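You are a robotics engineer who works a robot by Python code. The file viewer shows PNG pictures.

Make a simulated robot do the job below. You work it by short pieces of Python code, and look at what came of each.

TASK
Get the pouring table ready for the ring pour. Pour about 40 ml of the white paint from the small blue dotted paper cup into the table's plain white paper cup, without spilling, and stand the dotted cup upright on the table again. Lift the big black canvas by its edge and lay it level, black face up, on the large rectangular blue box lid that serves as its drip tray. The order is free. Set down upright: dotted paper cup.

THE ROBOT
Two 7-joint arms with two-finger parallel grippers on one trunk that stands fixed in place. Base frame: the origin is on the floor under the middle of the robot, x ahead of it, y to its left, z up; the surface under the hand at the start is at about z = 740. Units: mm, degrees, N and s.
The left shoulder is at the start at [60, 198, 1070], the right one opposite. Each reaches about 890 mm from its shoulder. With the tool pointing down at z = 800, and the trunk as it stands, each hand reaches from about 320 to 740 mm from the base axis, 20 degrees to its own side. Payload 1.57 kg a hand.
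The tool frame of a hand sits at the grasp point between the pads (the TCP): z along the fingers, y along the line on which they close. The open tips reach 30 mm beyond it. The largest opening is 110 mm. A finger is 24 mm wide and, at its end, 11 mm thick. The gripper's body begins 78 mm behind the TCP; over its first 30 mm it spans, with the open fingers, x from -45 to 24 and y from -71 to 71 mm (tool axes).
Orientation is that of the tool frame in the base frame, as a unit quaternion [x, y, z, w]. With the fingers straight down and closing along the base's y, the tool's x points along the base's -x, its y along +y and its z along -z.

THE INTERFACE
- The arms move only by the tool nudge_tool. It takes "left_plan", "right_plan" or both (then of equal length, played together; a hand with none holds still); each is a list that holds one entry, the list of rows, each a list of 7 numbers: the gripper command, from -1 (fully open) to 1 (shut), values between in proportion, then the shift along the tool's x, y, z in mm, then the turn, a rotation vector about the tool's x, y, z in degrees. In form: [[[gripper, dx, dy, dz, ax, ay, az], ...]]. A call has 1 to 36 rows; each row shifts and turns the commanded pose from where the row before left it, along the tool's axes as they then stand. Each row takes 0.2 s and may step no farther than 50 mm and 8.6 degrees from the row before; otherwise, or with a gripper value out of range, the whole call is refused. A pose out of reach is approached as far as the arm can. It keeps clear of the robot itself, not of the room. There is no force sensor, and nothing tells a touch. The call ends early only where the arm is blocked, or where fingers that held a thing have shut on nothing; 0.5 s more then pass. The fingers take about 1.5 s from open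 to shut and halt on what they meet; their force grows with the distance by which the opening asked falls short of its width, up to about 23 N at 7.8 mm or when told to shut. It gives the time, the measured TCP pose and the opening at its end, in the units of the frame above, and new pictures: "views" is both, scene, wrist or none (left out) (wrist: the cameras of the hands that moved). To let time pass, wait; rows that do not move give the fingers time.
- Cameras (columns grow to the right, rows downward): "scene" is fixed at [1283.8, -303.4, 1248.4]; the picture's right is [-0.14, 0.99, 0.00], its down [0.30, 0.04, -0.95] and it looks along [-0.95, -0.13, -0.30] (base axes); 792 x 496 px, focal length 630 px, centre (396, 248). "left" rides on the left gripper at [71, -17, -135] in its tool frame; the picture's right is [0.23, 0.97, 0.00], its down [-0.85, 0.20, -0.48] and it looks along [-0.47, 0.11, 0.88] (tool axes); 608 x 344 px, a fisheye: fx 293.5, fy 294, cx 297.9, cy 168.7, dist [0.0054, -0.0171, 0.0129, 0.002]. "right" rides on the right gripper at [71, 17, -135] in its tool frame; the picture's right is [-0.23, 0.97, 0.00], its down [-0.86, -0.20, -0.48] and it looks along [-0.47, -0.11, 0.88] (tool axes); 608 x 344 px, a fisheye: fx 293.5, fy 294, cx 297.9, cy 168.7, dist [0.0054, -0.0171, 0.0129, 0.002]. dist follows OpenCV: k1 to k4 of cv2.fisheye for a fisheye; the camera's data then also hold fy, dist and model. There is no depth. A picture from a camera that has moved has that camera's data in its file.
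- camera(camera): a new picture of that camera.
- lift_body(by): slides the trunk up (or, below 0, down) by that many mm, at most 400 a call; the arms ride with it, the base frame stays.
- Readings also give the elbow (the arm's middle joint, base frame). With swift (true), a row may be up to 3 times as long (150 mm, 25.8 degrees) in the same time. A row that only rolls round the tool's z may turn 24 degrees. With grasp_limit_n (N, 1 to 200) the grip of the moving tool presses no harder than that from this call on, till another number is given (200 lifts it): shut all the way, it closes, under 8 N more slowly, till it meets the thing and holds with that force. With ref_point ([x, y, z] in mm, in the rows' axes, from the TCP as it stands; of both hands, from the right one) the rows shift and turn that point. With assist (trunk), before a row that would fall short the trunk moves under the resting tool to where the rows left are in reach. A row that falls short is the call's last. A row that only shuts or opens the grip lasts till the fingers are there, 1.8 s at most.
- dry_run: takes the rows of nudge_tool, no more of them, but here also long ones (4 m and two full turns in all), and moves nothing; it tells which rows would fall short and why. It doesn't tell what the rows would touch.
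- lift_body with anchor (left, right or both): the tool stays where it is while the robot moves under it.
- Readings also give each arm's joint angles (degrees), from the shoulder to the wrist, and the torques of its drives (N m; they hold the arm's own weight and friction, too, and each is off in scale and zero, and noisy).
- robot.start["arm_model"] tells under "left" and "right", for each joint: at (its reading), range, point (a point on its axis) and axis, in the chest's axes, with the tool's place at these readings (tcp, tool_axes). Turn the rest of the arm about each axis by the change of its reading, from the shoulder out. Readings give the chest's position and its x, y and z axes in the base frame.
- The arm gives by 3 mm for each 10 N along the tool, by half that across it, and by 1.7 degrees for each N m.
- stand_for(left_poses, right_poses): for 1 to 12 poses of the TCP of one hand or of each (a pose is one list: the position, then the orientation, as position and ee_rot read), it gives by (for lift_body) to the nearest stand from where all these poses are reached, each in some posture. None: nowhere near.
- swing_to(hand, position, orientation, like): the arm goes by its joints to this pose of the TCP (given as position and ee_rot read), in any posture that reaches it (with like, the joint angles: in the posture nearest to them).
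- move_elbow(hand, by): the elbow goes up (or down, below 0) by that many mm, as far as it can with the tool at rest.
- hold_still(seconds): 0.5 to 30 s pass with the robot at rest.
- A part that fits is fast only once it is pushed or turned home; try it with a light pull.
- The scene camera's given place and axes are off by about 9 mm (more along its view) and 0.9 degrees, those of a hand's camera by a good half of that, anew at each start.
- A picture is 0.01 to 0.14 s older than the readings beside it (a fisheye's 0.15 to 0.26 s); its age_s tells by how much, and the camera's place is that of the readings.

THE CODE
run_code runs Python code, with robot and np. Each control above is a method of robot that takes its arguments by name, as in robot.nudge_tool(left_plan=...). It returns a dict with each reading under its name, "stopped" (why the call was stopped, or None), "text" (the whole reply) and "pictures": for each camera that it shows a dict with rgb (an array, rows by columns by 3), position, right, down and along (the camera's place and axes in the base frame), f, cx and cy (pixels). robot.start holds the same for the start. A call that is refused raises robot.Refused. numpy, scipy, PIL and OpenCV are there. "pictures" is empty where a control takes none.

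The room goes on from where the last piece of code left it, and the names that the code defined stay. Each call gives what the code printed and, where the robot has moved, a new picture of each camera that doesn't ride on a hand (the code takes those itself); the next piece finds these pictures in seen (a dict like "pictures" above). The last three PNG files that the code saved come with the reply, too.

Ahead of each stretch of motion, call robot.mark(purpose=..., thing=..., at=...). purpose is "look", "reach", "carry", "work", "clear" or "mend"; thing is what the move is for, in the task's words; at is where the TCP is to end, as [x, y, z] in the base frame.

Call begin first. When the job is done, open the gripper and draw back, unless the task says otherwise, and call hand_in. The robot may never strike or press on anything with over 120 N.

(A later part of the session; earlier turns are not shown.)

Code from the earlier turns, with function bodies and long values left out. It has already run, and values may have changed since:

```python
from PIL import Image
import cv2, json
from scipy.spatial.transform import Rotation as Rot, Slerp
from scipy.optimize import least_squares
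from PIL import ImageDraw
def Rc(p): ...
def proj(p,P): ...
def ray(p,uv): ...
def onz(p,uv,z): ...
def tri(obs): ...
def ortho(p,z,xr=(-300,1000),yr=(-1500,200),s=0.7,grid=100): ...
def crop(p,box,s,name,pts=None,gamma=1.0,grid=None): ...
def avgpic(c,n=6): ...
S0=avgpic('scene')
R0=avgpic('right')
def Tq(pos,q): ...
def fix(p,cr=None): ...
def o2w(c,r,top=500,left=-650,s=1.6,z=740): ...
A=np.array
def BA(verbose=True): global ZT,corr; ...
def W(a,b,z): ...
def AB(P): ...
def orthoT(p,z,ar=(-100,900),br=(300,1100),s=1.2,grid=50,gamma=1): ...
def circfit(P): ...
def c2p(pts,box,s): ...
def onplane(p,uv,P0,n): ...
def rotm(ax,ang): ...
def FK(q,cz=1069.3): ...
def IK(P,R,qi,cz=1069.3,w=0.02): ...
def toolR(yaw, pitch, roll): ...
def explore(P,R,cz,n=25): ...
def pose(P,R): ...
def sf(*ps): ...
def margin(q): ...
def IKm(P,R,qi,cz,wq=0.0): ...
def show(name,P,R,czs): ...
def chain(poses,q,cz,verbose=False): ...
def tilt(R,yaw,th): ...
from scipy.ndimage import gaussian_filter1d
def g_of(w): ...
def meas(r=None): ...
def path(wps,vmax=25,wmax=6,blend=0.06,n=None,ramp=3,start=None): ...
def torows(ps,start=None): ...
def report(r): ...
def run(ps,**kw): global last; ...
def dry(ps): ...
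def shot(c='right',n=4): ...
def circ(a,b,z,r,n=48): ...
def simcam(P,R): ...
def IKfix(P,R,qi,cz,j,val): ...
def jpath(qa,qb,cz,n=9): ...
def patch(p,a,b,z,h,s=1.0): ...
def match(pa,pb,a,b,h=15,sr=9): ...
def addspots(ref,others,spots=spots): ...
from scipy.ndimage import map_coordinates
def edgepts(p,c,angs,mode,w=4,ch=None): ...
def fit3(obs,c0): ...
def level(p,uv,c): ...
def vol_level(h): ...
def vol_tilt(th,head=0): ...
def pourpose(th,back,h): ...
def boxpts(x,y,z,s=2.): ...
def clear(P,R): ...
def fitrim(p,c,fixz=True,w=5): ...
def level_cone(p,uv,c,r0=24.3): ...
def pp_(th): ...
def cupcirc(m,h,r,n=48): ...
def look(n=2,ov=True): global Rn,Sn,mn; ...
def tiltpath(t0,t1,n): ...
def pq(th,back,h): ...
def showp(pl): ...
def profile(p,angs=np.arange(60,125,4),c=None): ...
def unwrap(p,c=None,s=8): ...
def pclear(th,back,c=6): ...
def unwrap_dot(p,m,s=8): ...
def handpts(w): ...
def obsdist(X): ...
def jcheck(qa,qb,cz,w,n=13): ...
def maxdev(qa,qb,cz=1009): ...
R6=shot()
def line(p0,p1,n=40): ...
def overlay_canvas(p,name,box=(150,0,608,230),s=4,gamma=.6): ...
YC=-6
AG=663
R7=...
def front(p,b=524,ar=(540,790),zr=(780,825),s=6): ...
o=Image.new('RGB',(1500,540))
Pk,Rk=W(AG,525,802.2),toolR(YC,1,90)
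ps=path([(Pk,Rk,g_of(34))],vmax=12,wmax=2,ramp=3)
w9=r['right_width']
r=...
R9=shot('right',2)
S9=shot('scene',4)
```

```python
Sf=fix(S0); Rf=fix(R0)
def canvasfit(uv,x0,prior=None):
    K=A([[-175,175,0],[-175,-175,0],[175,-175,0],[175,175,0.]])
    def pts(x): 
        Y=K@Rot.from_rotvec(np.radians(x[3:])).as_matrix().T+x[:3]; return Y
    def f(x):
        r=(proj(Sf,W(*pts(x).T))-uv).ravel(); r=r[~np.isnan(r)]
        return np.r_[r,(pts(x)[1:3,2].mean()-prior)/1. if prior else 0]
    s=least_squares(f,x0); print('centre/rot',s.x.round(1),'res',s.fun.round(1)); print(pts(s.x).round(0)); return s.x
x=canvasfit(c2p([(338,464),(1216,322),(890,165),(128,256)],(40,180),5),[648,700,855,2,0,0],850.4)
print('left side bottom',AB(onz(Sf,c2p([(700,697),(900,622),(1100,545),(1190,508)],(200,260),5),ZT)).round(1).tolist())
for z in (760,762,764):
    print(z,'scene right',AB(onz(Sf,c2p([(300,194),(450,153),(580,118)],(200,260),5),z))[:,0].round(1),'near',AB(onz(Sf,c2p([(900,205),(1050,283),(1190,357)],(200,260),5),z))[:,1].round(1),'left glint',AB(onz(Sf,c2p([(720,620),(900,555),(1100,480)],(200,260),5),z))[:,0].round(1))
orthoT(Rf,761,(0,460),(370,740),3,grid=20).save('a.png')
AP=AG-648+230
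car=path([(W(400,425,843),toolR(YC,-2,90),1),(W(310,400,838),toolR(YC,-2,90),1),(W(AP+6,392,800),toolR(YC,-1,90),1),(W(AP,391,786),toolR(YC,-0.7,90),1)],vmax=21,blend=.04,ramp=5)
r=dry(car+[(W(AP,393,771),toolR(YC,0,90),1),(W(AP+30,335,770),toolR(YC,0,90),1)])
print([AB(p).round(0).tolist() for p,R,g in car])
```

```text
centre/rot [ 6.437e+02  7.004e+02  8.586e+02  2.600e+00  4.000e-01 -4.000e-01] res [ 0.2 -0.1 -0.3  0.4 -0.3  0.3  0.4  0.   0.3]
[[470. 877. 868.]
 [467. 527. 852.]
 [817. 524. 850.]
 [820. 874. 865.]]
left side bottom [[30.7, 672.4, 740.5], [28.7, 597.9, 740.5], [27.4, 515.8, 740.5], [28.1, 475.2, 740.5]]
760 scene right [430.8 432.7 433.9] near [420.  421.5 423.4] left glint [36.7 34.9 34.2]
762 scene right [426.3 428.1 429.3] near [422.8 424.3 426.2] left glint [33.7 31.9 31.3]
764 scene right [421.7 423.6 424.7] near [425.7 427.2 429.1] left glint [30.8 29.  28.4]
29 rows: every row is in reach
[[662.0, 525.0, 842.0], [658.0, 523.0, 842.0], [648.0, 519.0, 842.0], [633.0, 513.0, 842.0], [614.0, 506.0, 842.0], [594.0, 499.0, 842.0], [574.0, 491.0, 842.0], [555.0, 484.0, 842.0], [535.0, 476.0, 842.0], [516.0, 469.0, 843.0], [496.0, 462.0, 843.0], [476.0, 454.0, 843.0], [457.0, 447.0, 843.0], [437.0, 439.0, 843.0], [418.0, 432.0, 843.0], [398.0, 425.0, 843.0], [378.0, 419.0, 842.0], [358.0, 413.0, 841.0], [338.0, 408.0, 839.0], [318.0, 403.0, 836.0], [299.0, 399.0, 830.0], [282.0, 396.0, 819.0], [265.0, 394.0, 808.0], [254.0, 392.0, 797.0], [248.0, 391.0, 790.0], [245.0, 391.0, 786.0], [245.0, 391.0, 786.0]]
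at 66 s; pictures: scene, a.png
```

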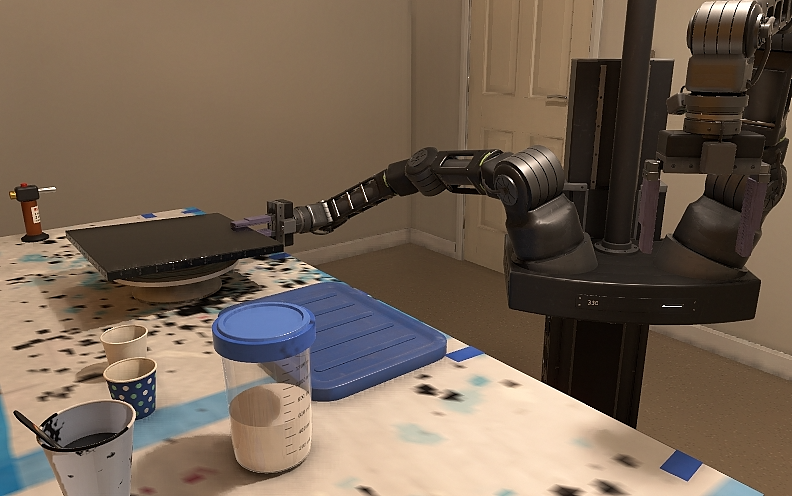

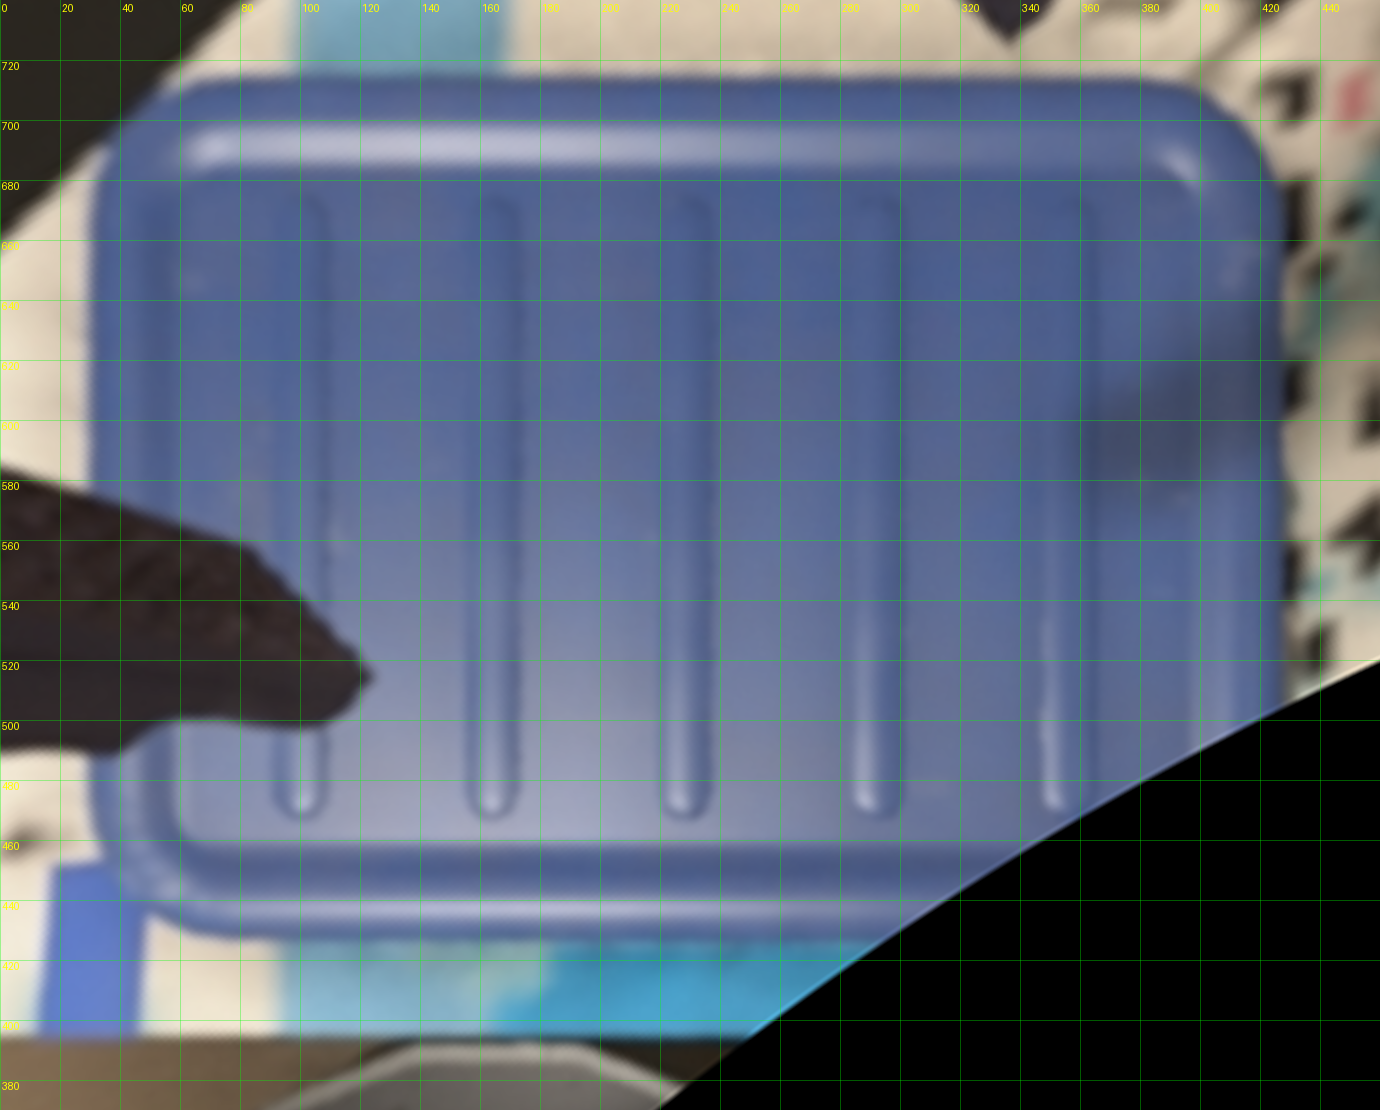

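```python
robot.mark(purpose='carry',thing='big black canvas',at=W(AP,393,773).round(0).tolist())
r=run(car)
R10=shot('right',4); S10=shot('scene',4); m10=meas()
crop(R10,(200,0,520,220),4,None,gamma=.5).rotate(-90,expand=True).save('a.png')
crop(S10,(170,220,570,430),4,'b.png',gamma=0.6,grid=20)
front(R10,b=426,ar=(130,350),zr=(730,805),s=6).save('c.png'); print(AB(fix(R10)['position']))
```

```text
t 72.3 stopped None ab [244.4 390.1 784.7] err(ab) [-0.6 -0.9 -1.3] rot err(ab) [-0.16 -0.01  0.03] w 17.9 
  q [9.0, -75.3, -136.6, 141.2, 52.4, 53.1, 79.7] tau [3.5, 7.95, 4.33, 5.64, -0.43, 2.36, -0.2] chest [-0.2, -1.2, 1005.2] elbow [-246.6, -194.9, 1063.2]
[328.25873267 257.99269613 769.6716814 ]
at 72 s; pictures: scene, a.png, b.png, c.png
```

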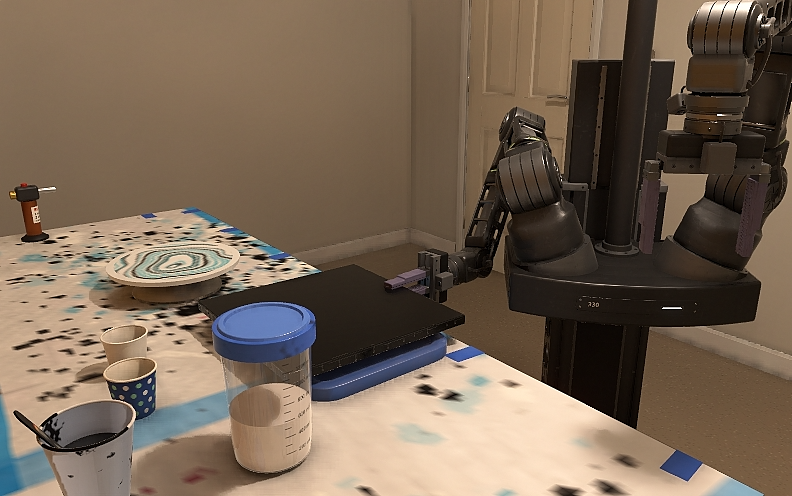

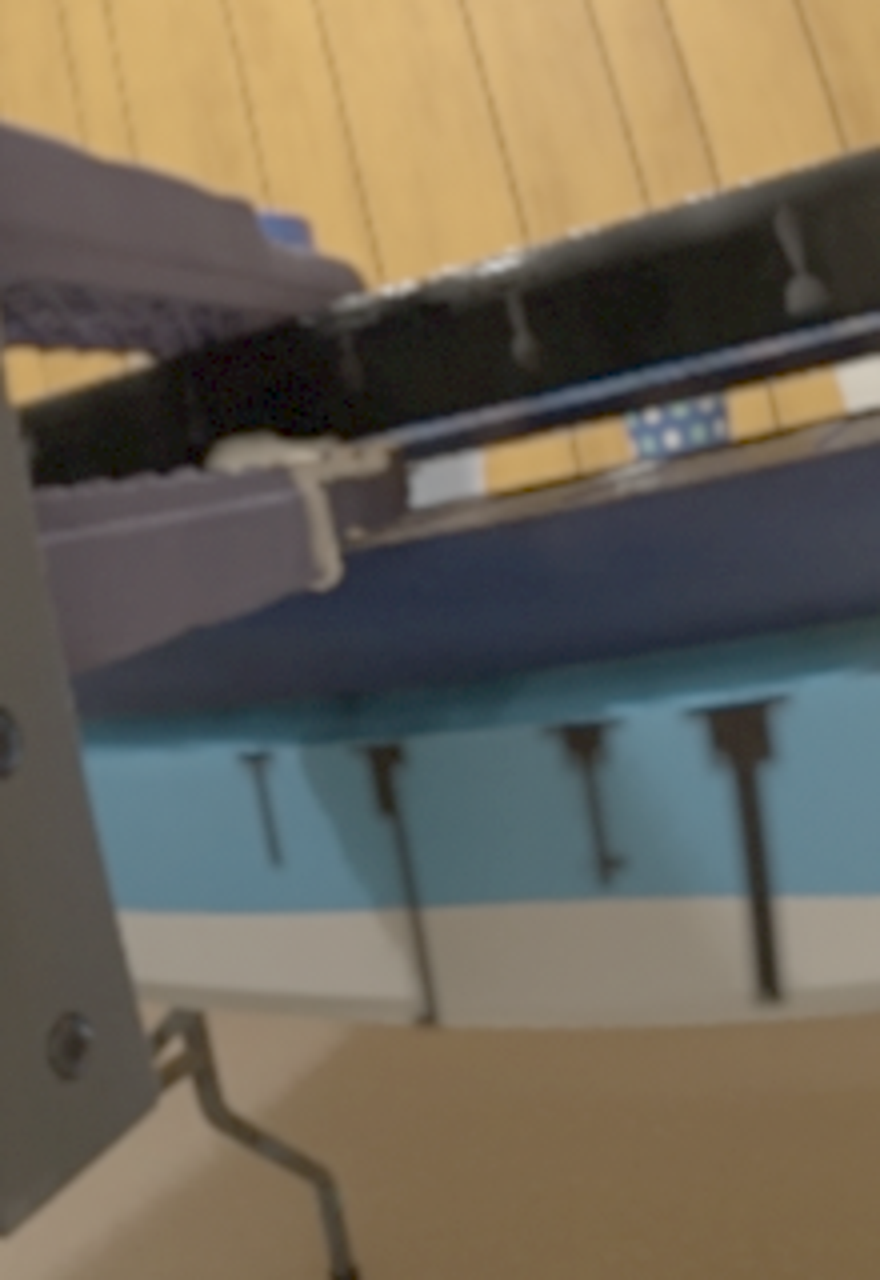

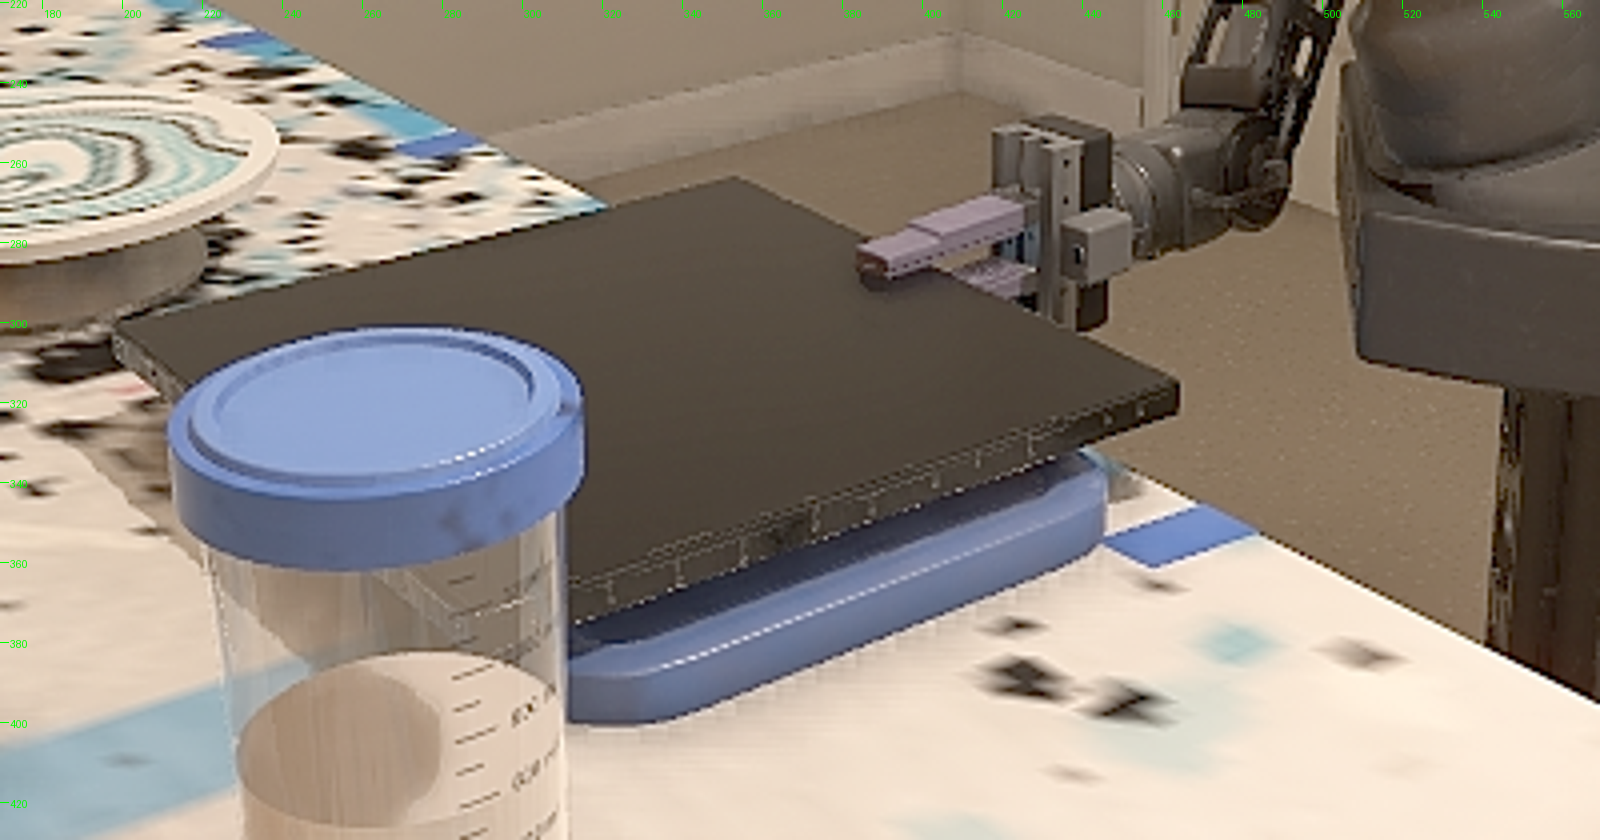

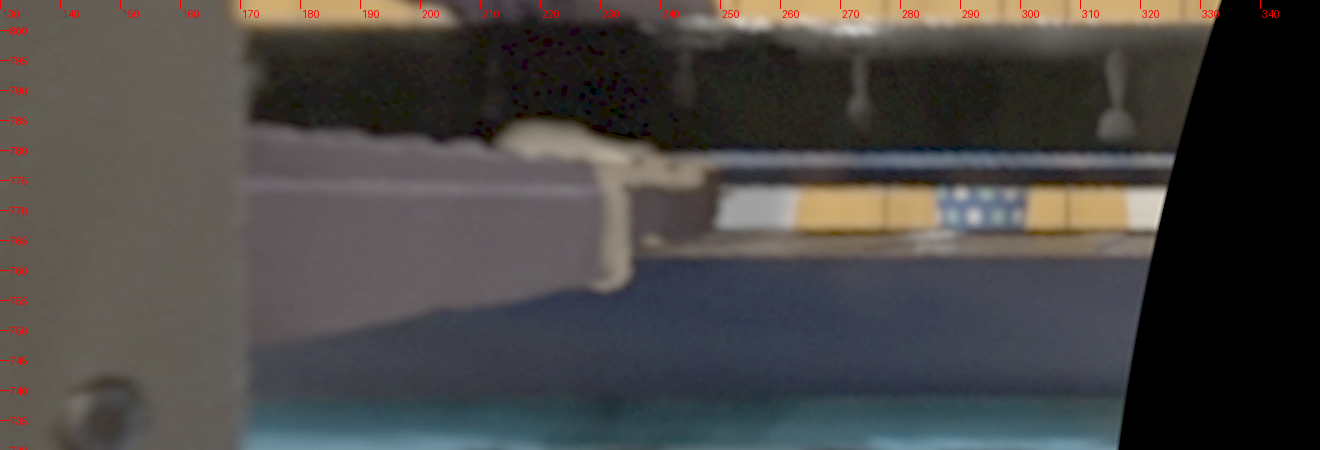

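```python
x=canvasfit(c2p([(np.nan,np.nan),(1179,378),(735,176),(114,322)],(170,220),4),[228,565,795,.5,0,0],793.7)
da=float(np.clip(229-x[0],-4,4))
Pd_,Rd_=W(AP+da,392,771.5),toolR(YC,0.2,90)
ps=path([(Pd_,Rd_,1.0)],vmax=3.5,wmax=1,ramp=3)
r=dry(ps)
if 'every row' in r['text']:
    r=run(ps)
    R11=shot('right',4); S11=shot('scene',4); m11=meas()
    crop(S11,(170,220,570,430),4,'b.png',gamma=0.6,grid=20)
    front(R11,b=426,ar=(130,350),zr=(720,795),s=6).save('c.png')
```

```text
centre/rot [ 2.297e+02  5.643e+02  7.969e+02  9.000e-01 -1.000e-01  3.000e-01] res [-0.3  0.3 -0.6  0.4  0.8 -0.1  0.4]
[[ 54. 738. 799.]
 [ 56. 388. 794.]
 [406. 390. 794.]
 [404. 740. 800.]]
8 rows: every row is in reach
t 74.0 stopped None ab [245.2 393.4 772.6] err(ab) [1.  1.4 1.1] rot err(ab) [0.59 0.14 0.03] w 17.9 
  q [7.4, -77.5, -137.6, 139.5, 52.5, 52.1, 78.7] tau [2.72, 8.53, 3.24, 3.33, -0.53, 0.91, -0.08] chest [-0.5, -0.8, 1005.4] elbow [-245.5, -198.4, 1049.4]
at 74 s; pictures: scene, b.png, c.png
```

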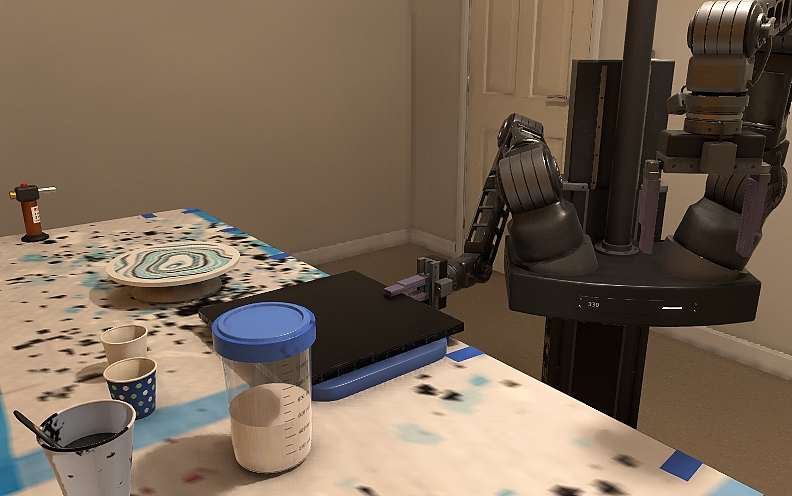

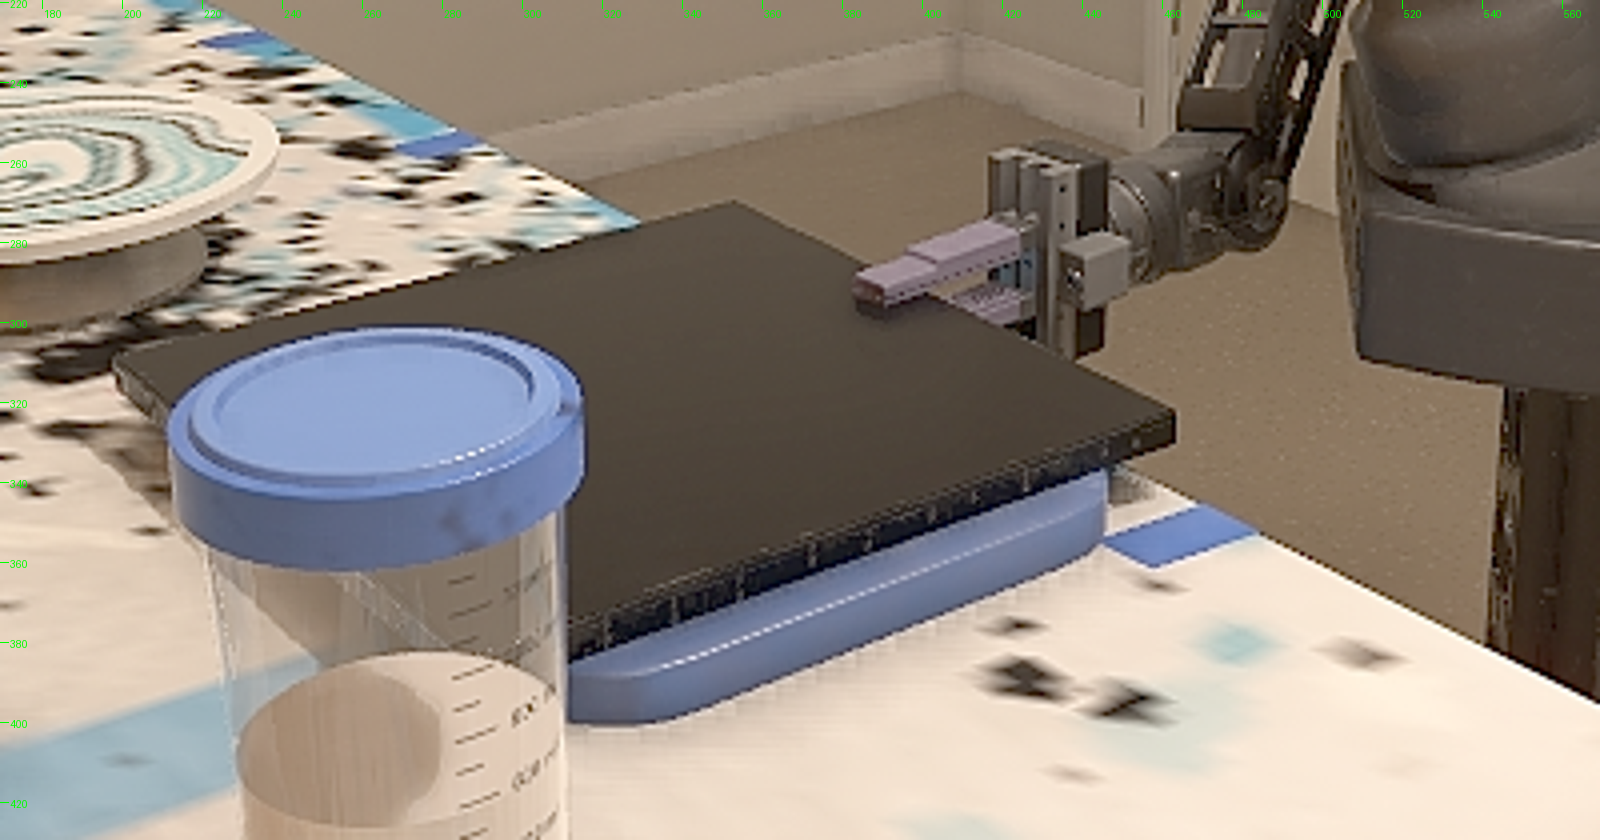

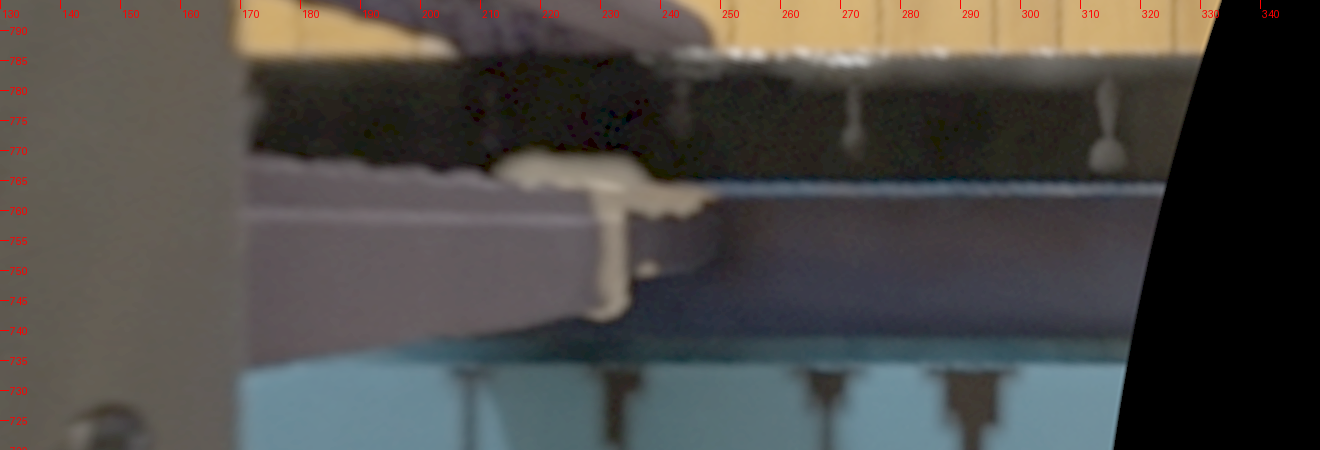

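```python
g1=g_of(27)
Pe_=W(345,305,815)
ps=[(Pd_,Rd_,g1),(Pd_,Rd_,g1)]+path([(W(272,338,771.5),Rd_,g1),(W(295,322,776),Rd_,g1),(Pe_,toolR(YC,5,90),-1.0)],vmax=14,blend=.05,ramp=3,start=(Pd_,Rd_,g1))
r=dry(ps)
if 'every row' in r['text']:
    robot.mark(purpose='clear',thing='big black canvas',at=Pe_.round(0).tolist())
    r=run(ps)
    S12=shot('scene',4); R12=shot('right',2)
    crop(S12,(0,160,570,496),3,'b.png',gamma=0.7,grid=20)
    crop(R12,(150,0,608,260),3,None,gamma=.6).rotate(-90,expand=True).save('a.png')
```

```text
17 rows: every row is in reach
t 78.2 stopped None ab [345.6 304.5 816. ] err(ab) [ 0.6 -0.5  1. ] rot err(ab) [-0.31  0.16 -0.05] w 109.8 
  q [21.1, -62.6, -128.8, 129.4, 42.5, 65.8, 105.5] tau [4.2, 9.19, 3.56, -0.03, 0.28, 1.1, -0.21] chest [-0.5, -0.9, 1005.4] elbow [-214.1, -169.1, 1147.1]
at 78 s; pictures: scene, b.png, a.png
```

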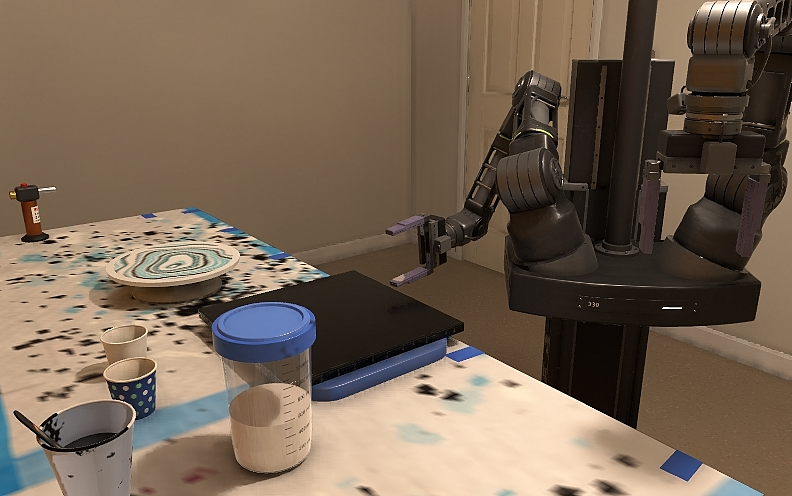

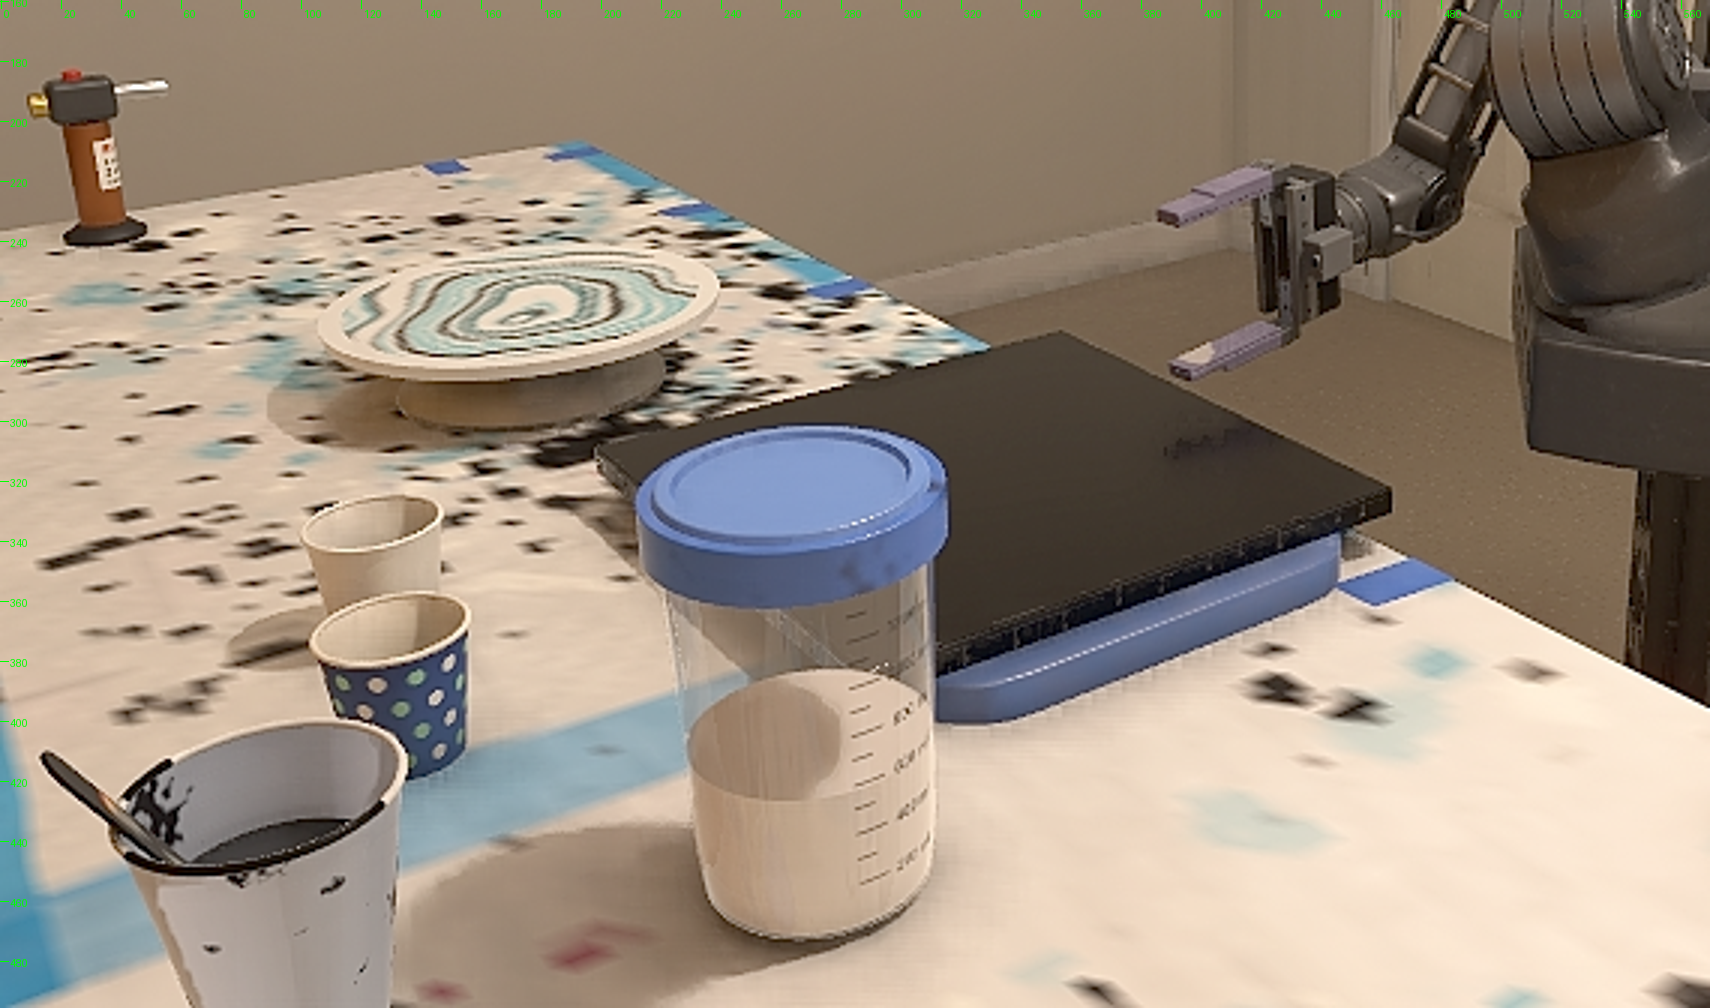

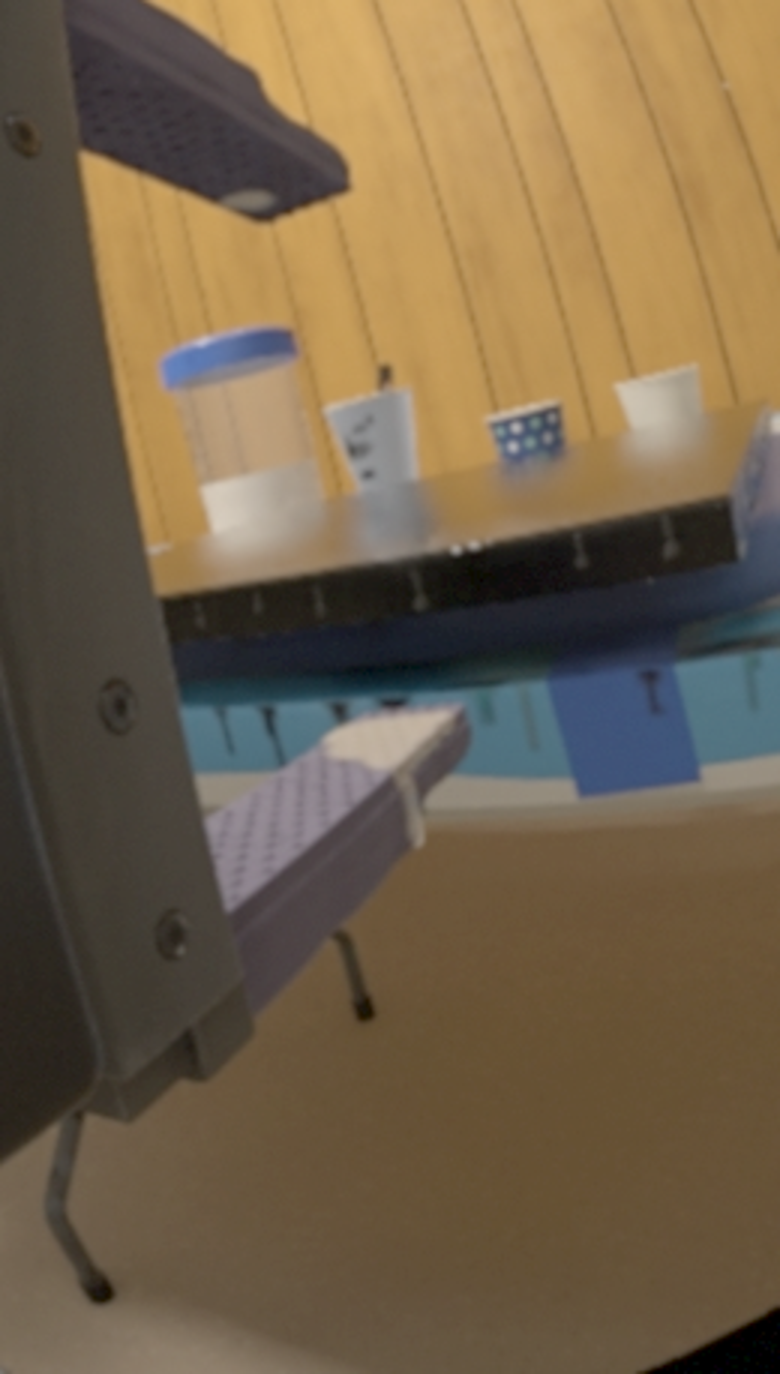

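```python
x=canvasfit(c2p([(np.nan,np.nan),(1391,487),(1060,331),(596,446)],(0,160),3),[228,565,782,0,0,0],781.5)
S13=shot('scene',6)
o=Image.new('RGB',(1600,900))
o.paste(crop(S0,(60,290,220,470),5,None),(0,0)); o.paste(crop(S13,(60,290,220,470),5,None),(800,0)); o.save('a.png')
d=np.abs(S13['rgb'].astype(float)*S0['rgb'][:150,:250].mean()/S13['rgb'][:150,:250].mean()-S0['rgb']); Image.fromarray(np.clip(d*4,0,255).astype(np.uint8)).resize((1584,992)).save('b.png')
front(shot('right',4),b=391,ar=(150,410),zr=(735,800),s=5).save('c.png')
```

```text
centre/rot [ 2.275e+02  5.681e+02  7.830e+02  4.000e-01 -1.000e-01 -0.000e+00] res [-0.1  0.1 -0.2  0.1  0.3 -0.   0.1]
[[ 53. 743. 784.]
 [ 52. 393. 781.]
 [402. 393. 782.]
 [403. 743. 785.]]
at 78 s; pictures: a.png, b.png, c.png
```

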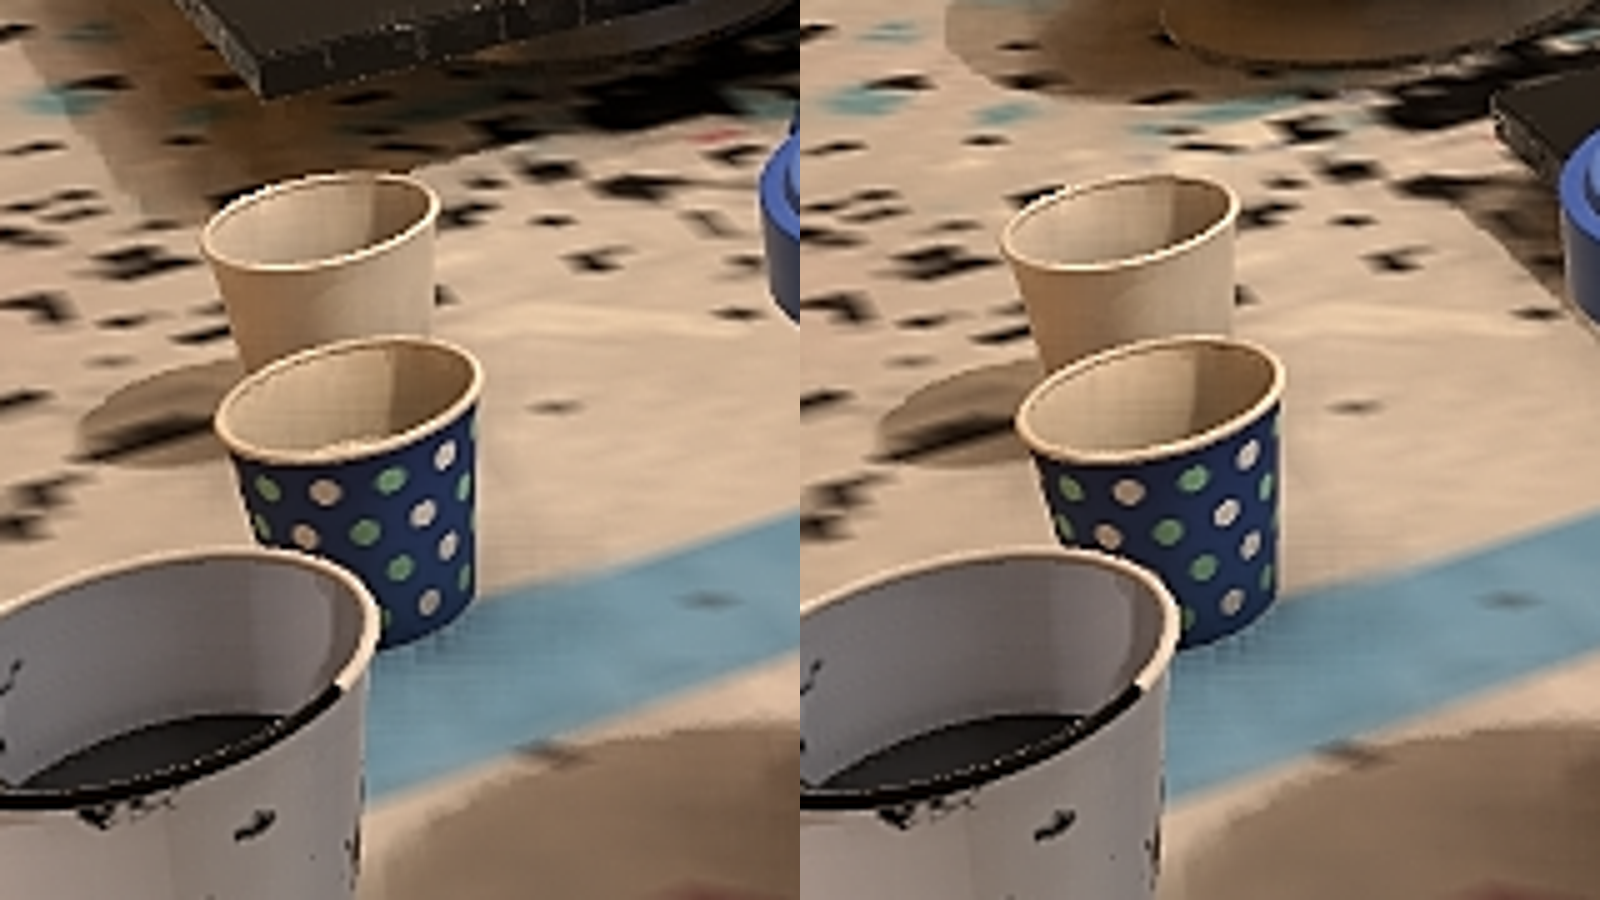

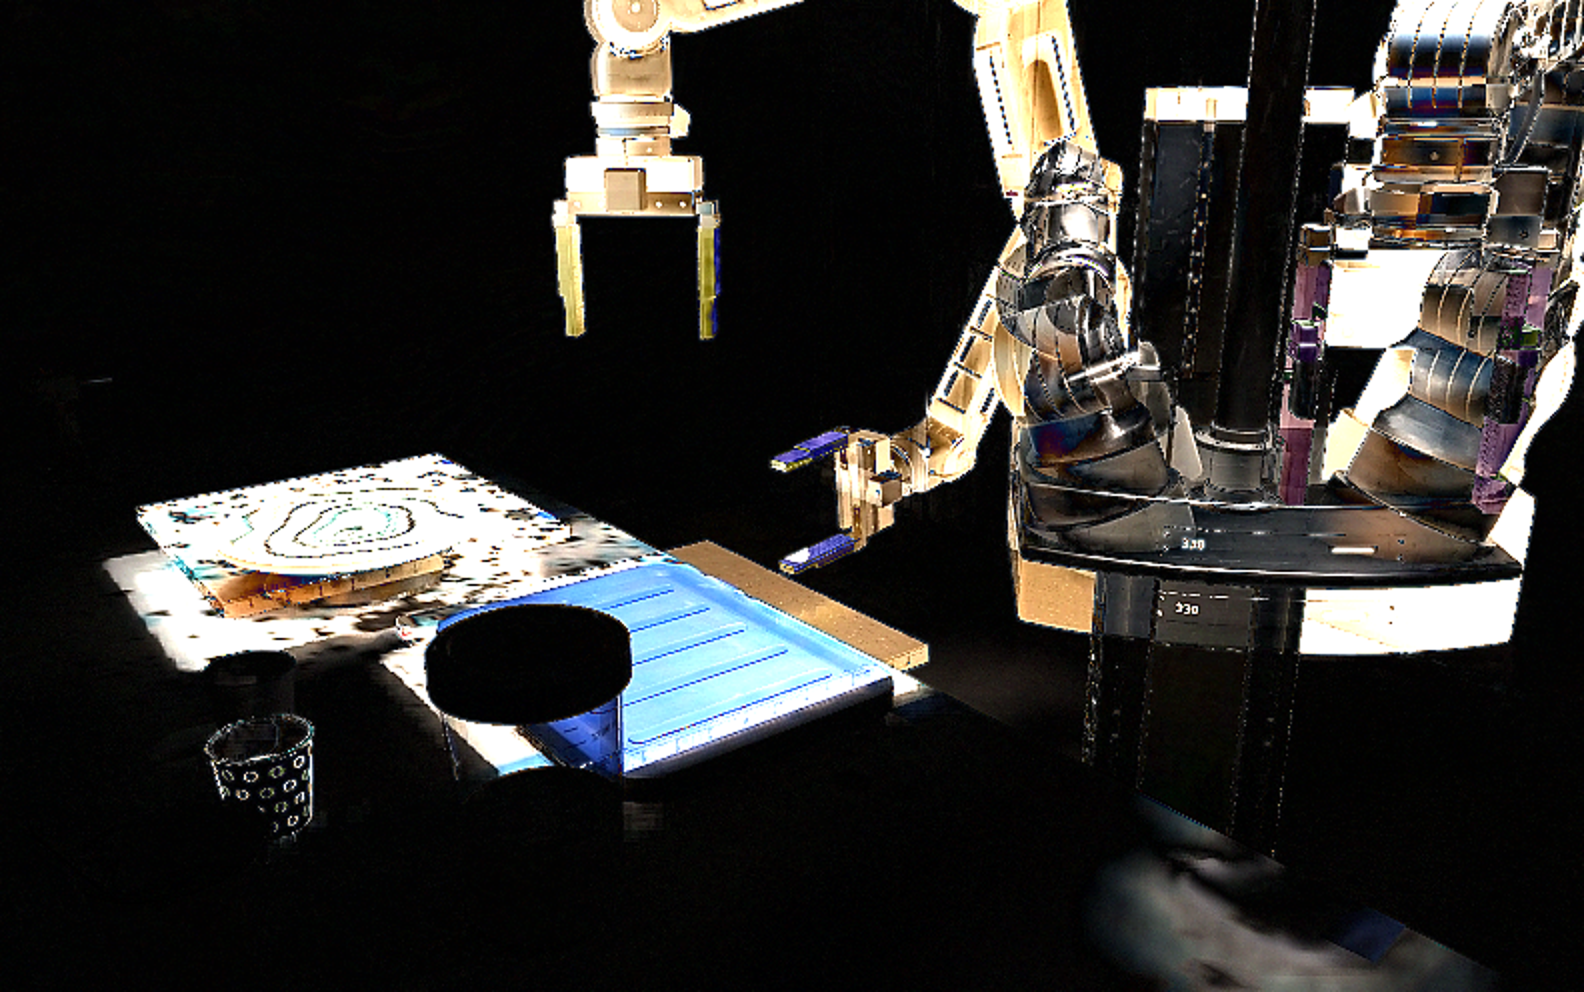

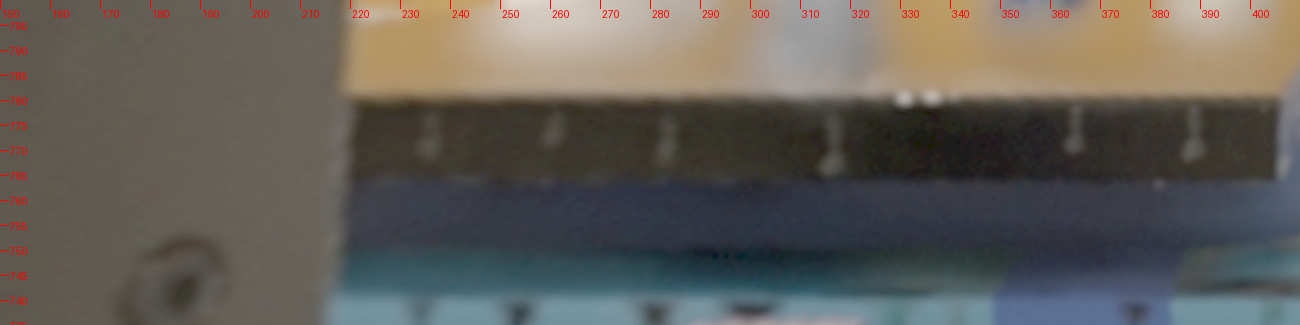

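Request:
hand_in()

```text
Handed in.
```

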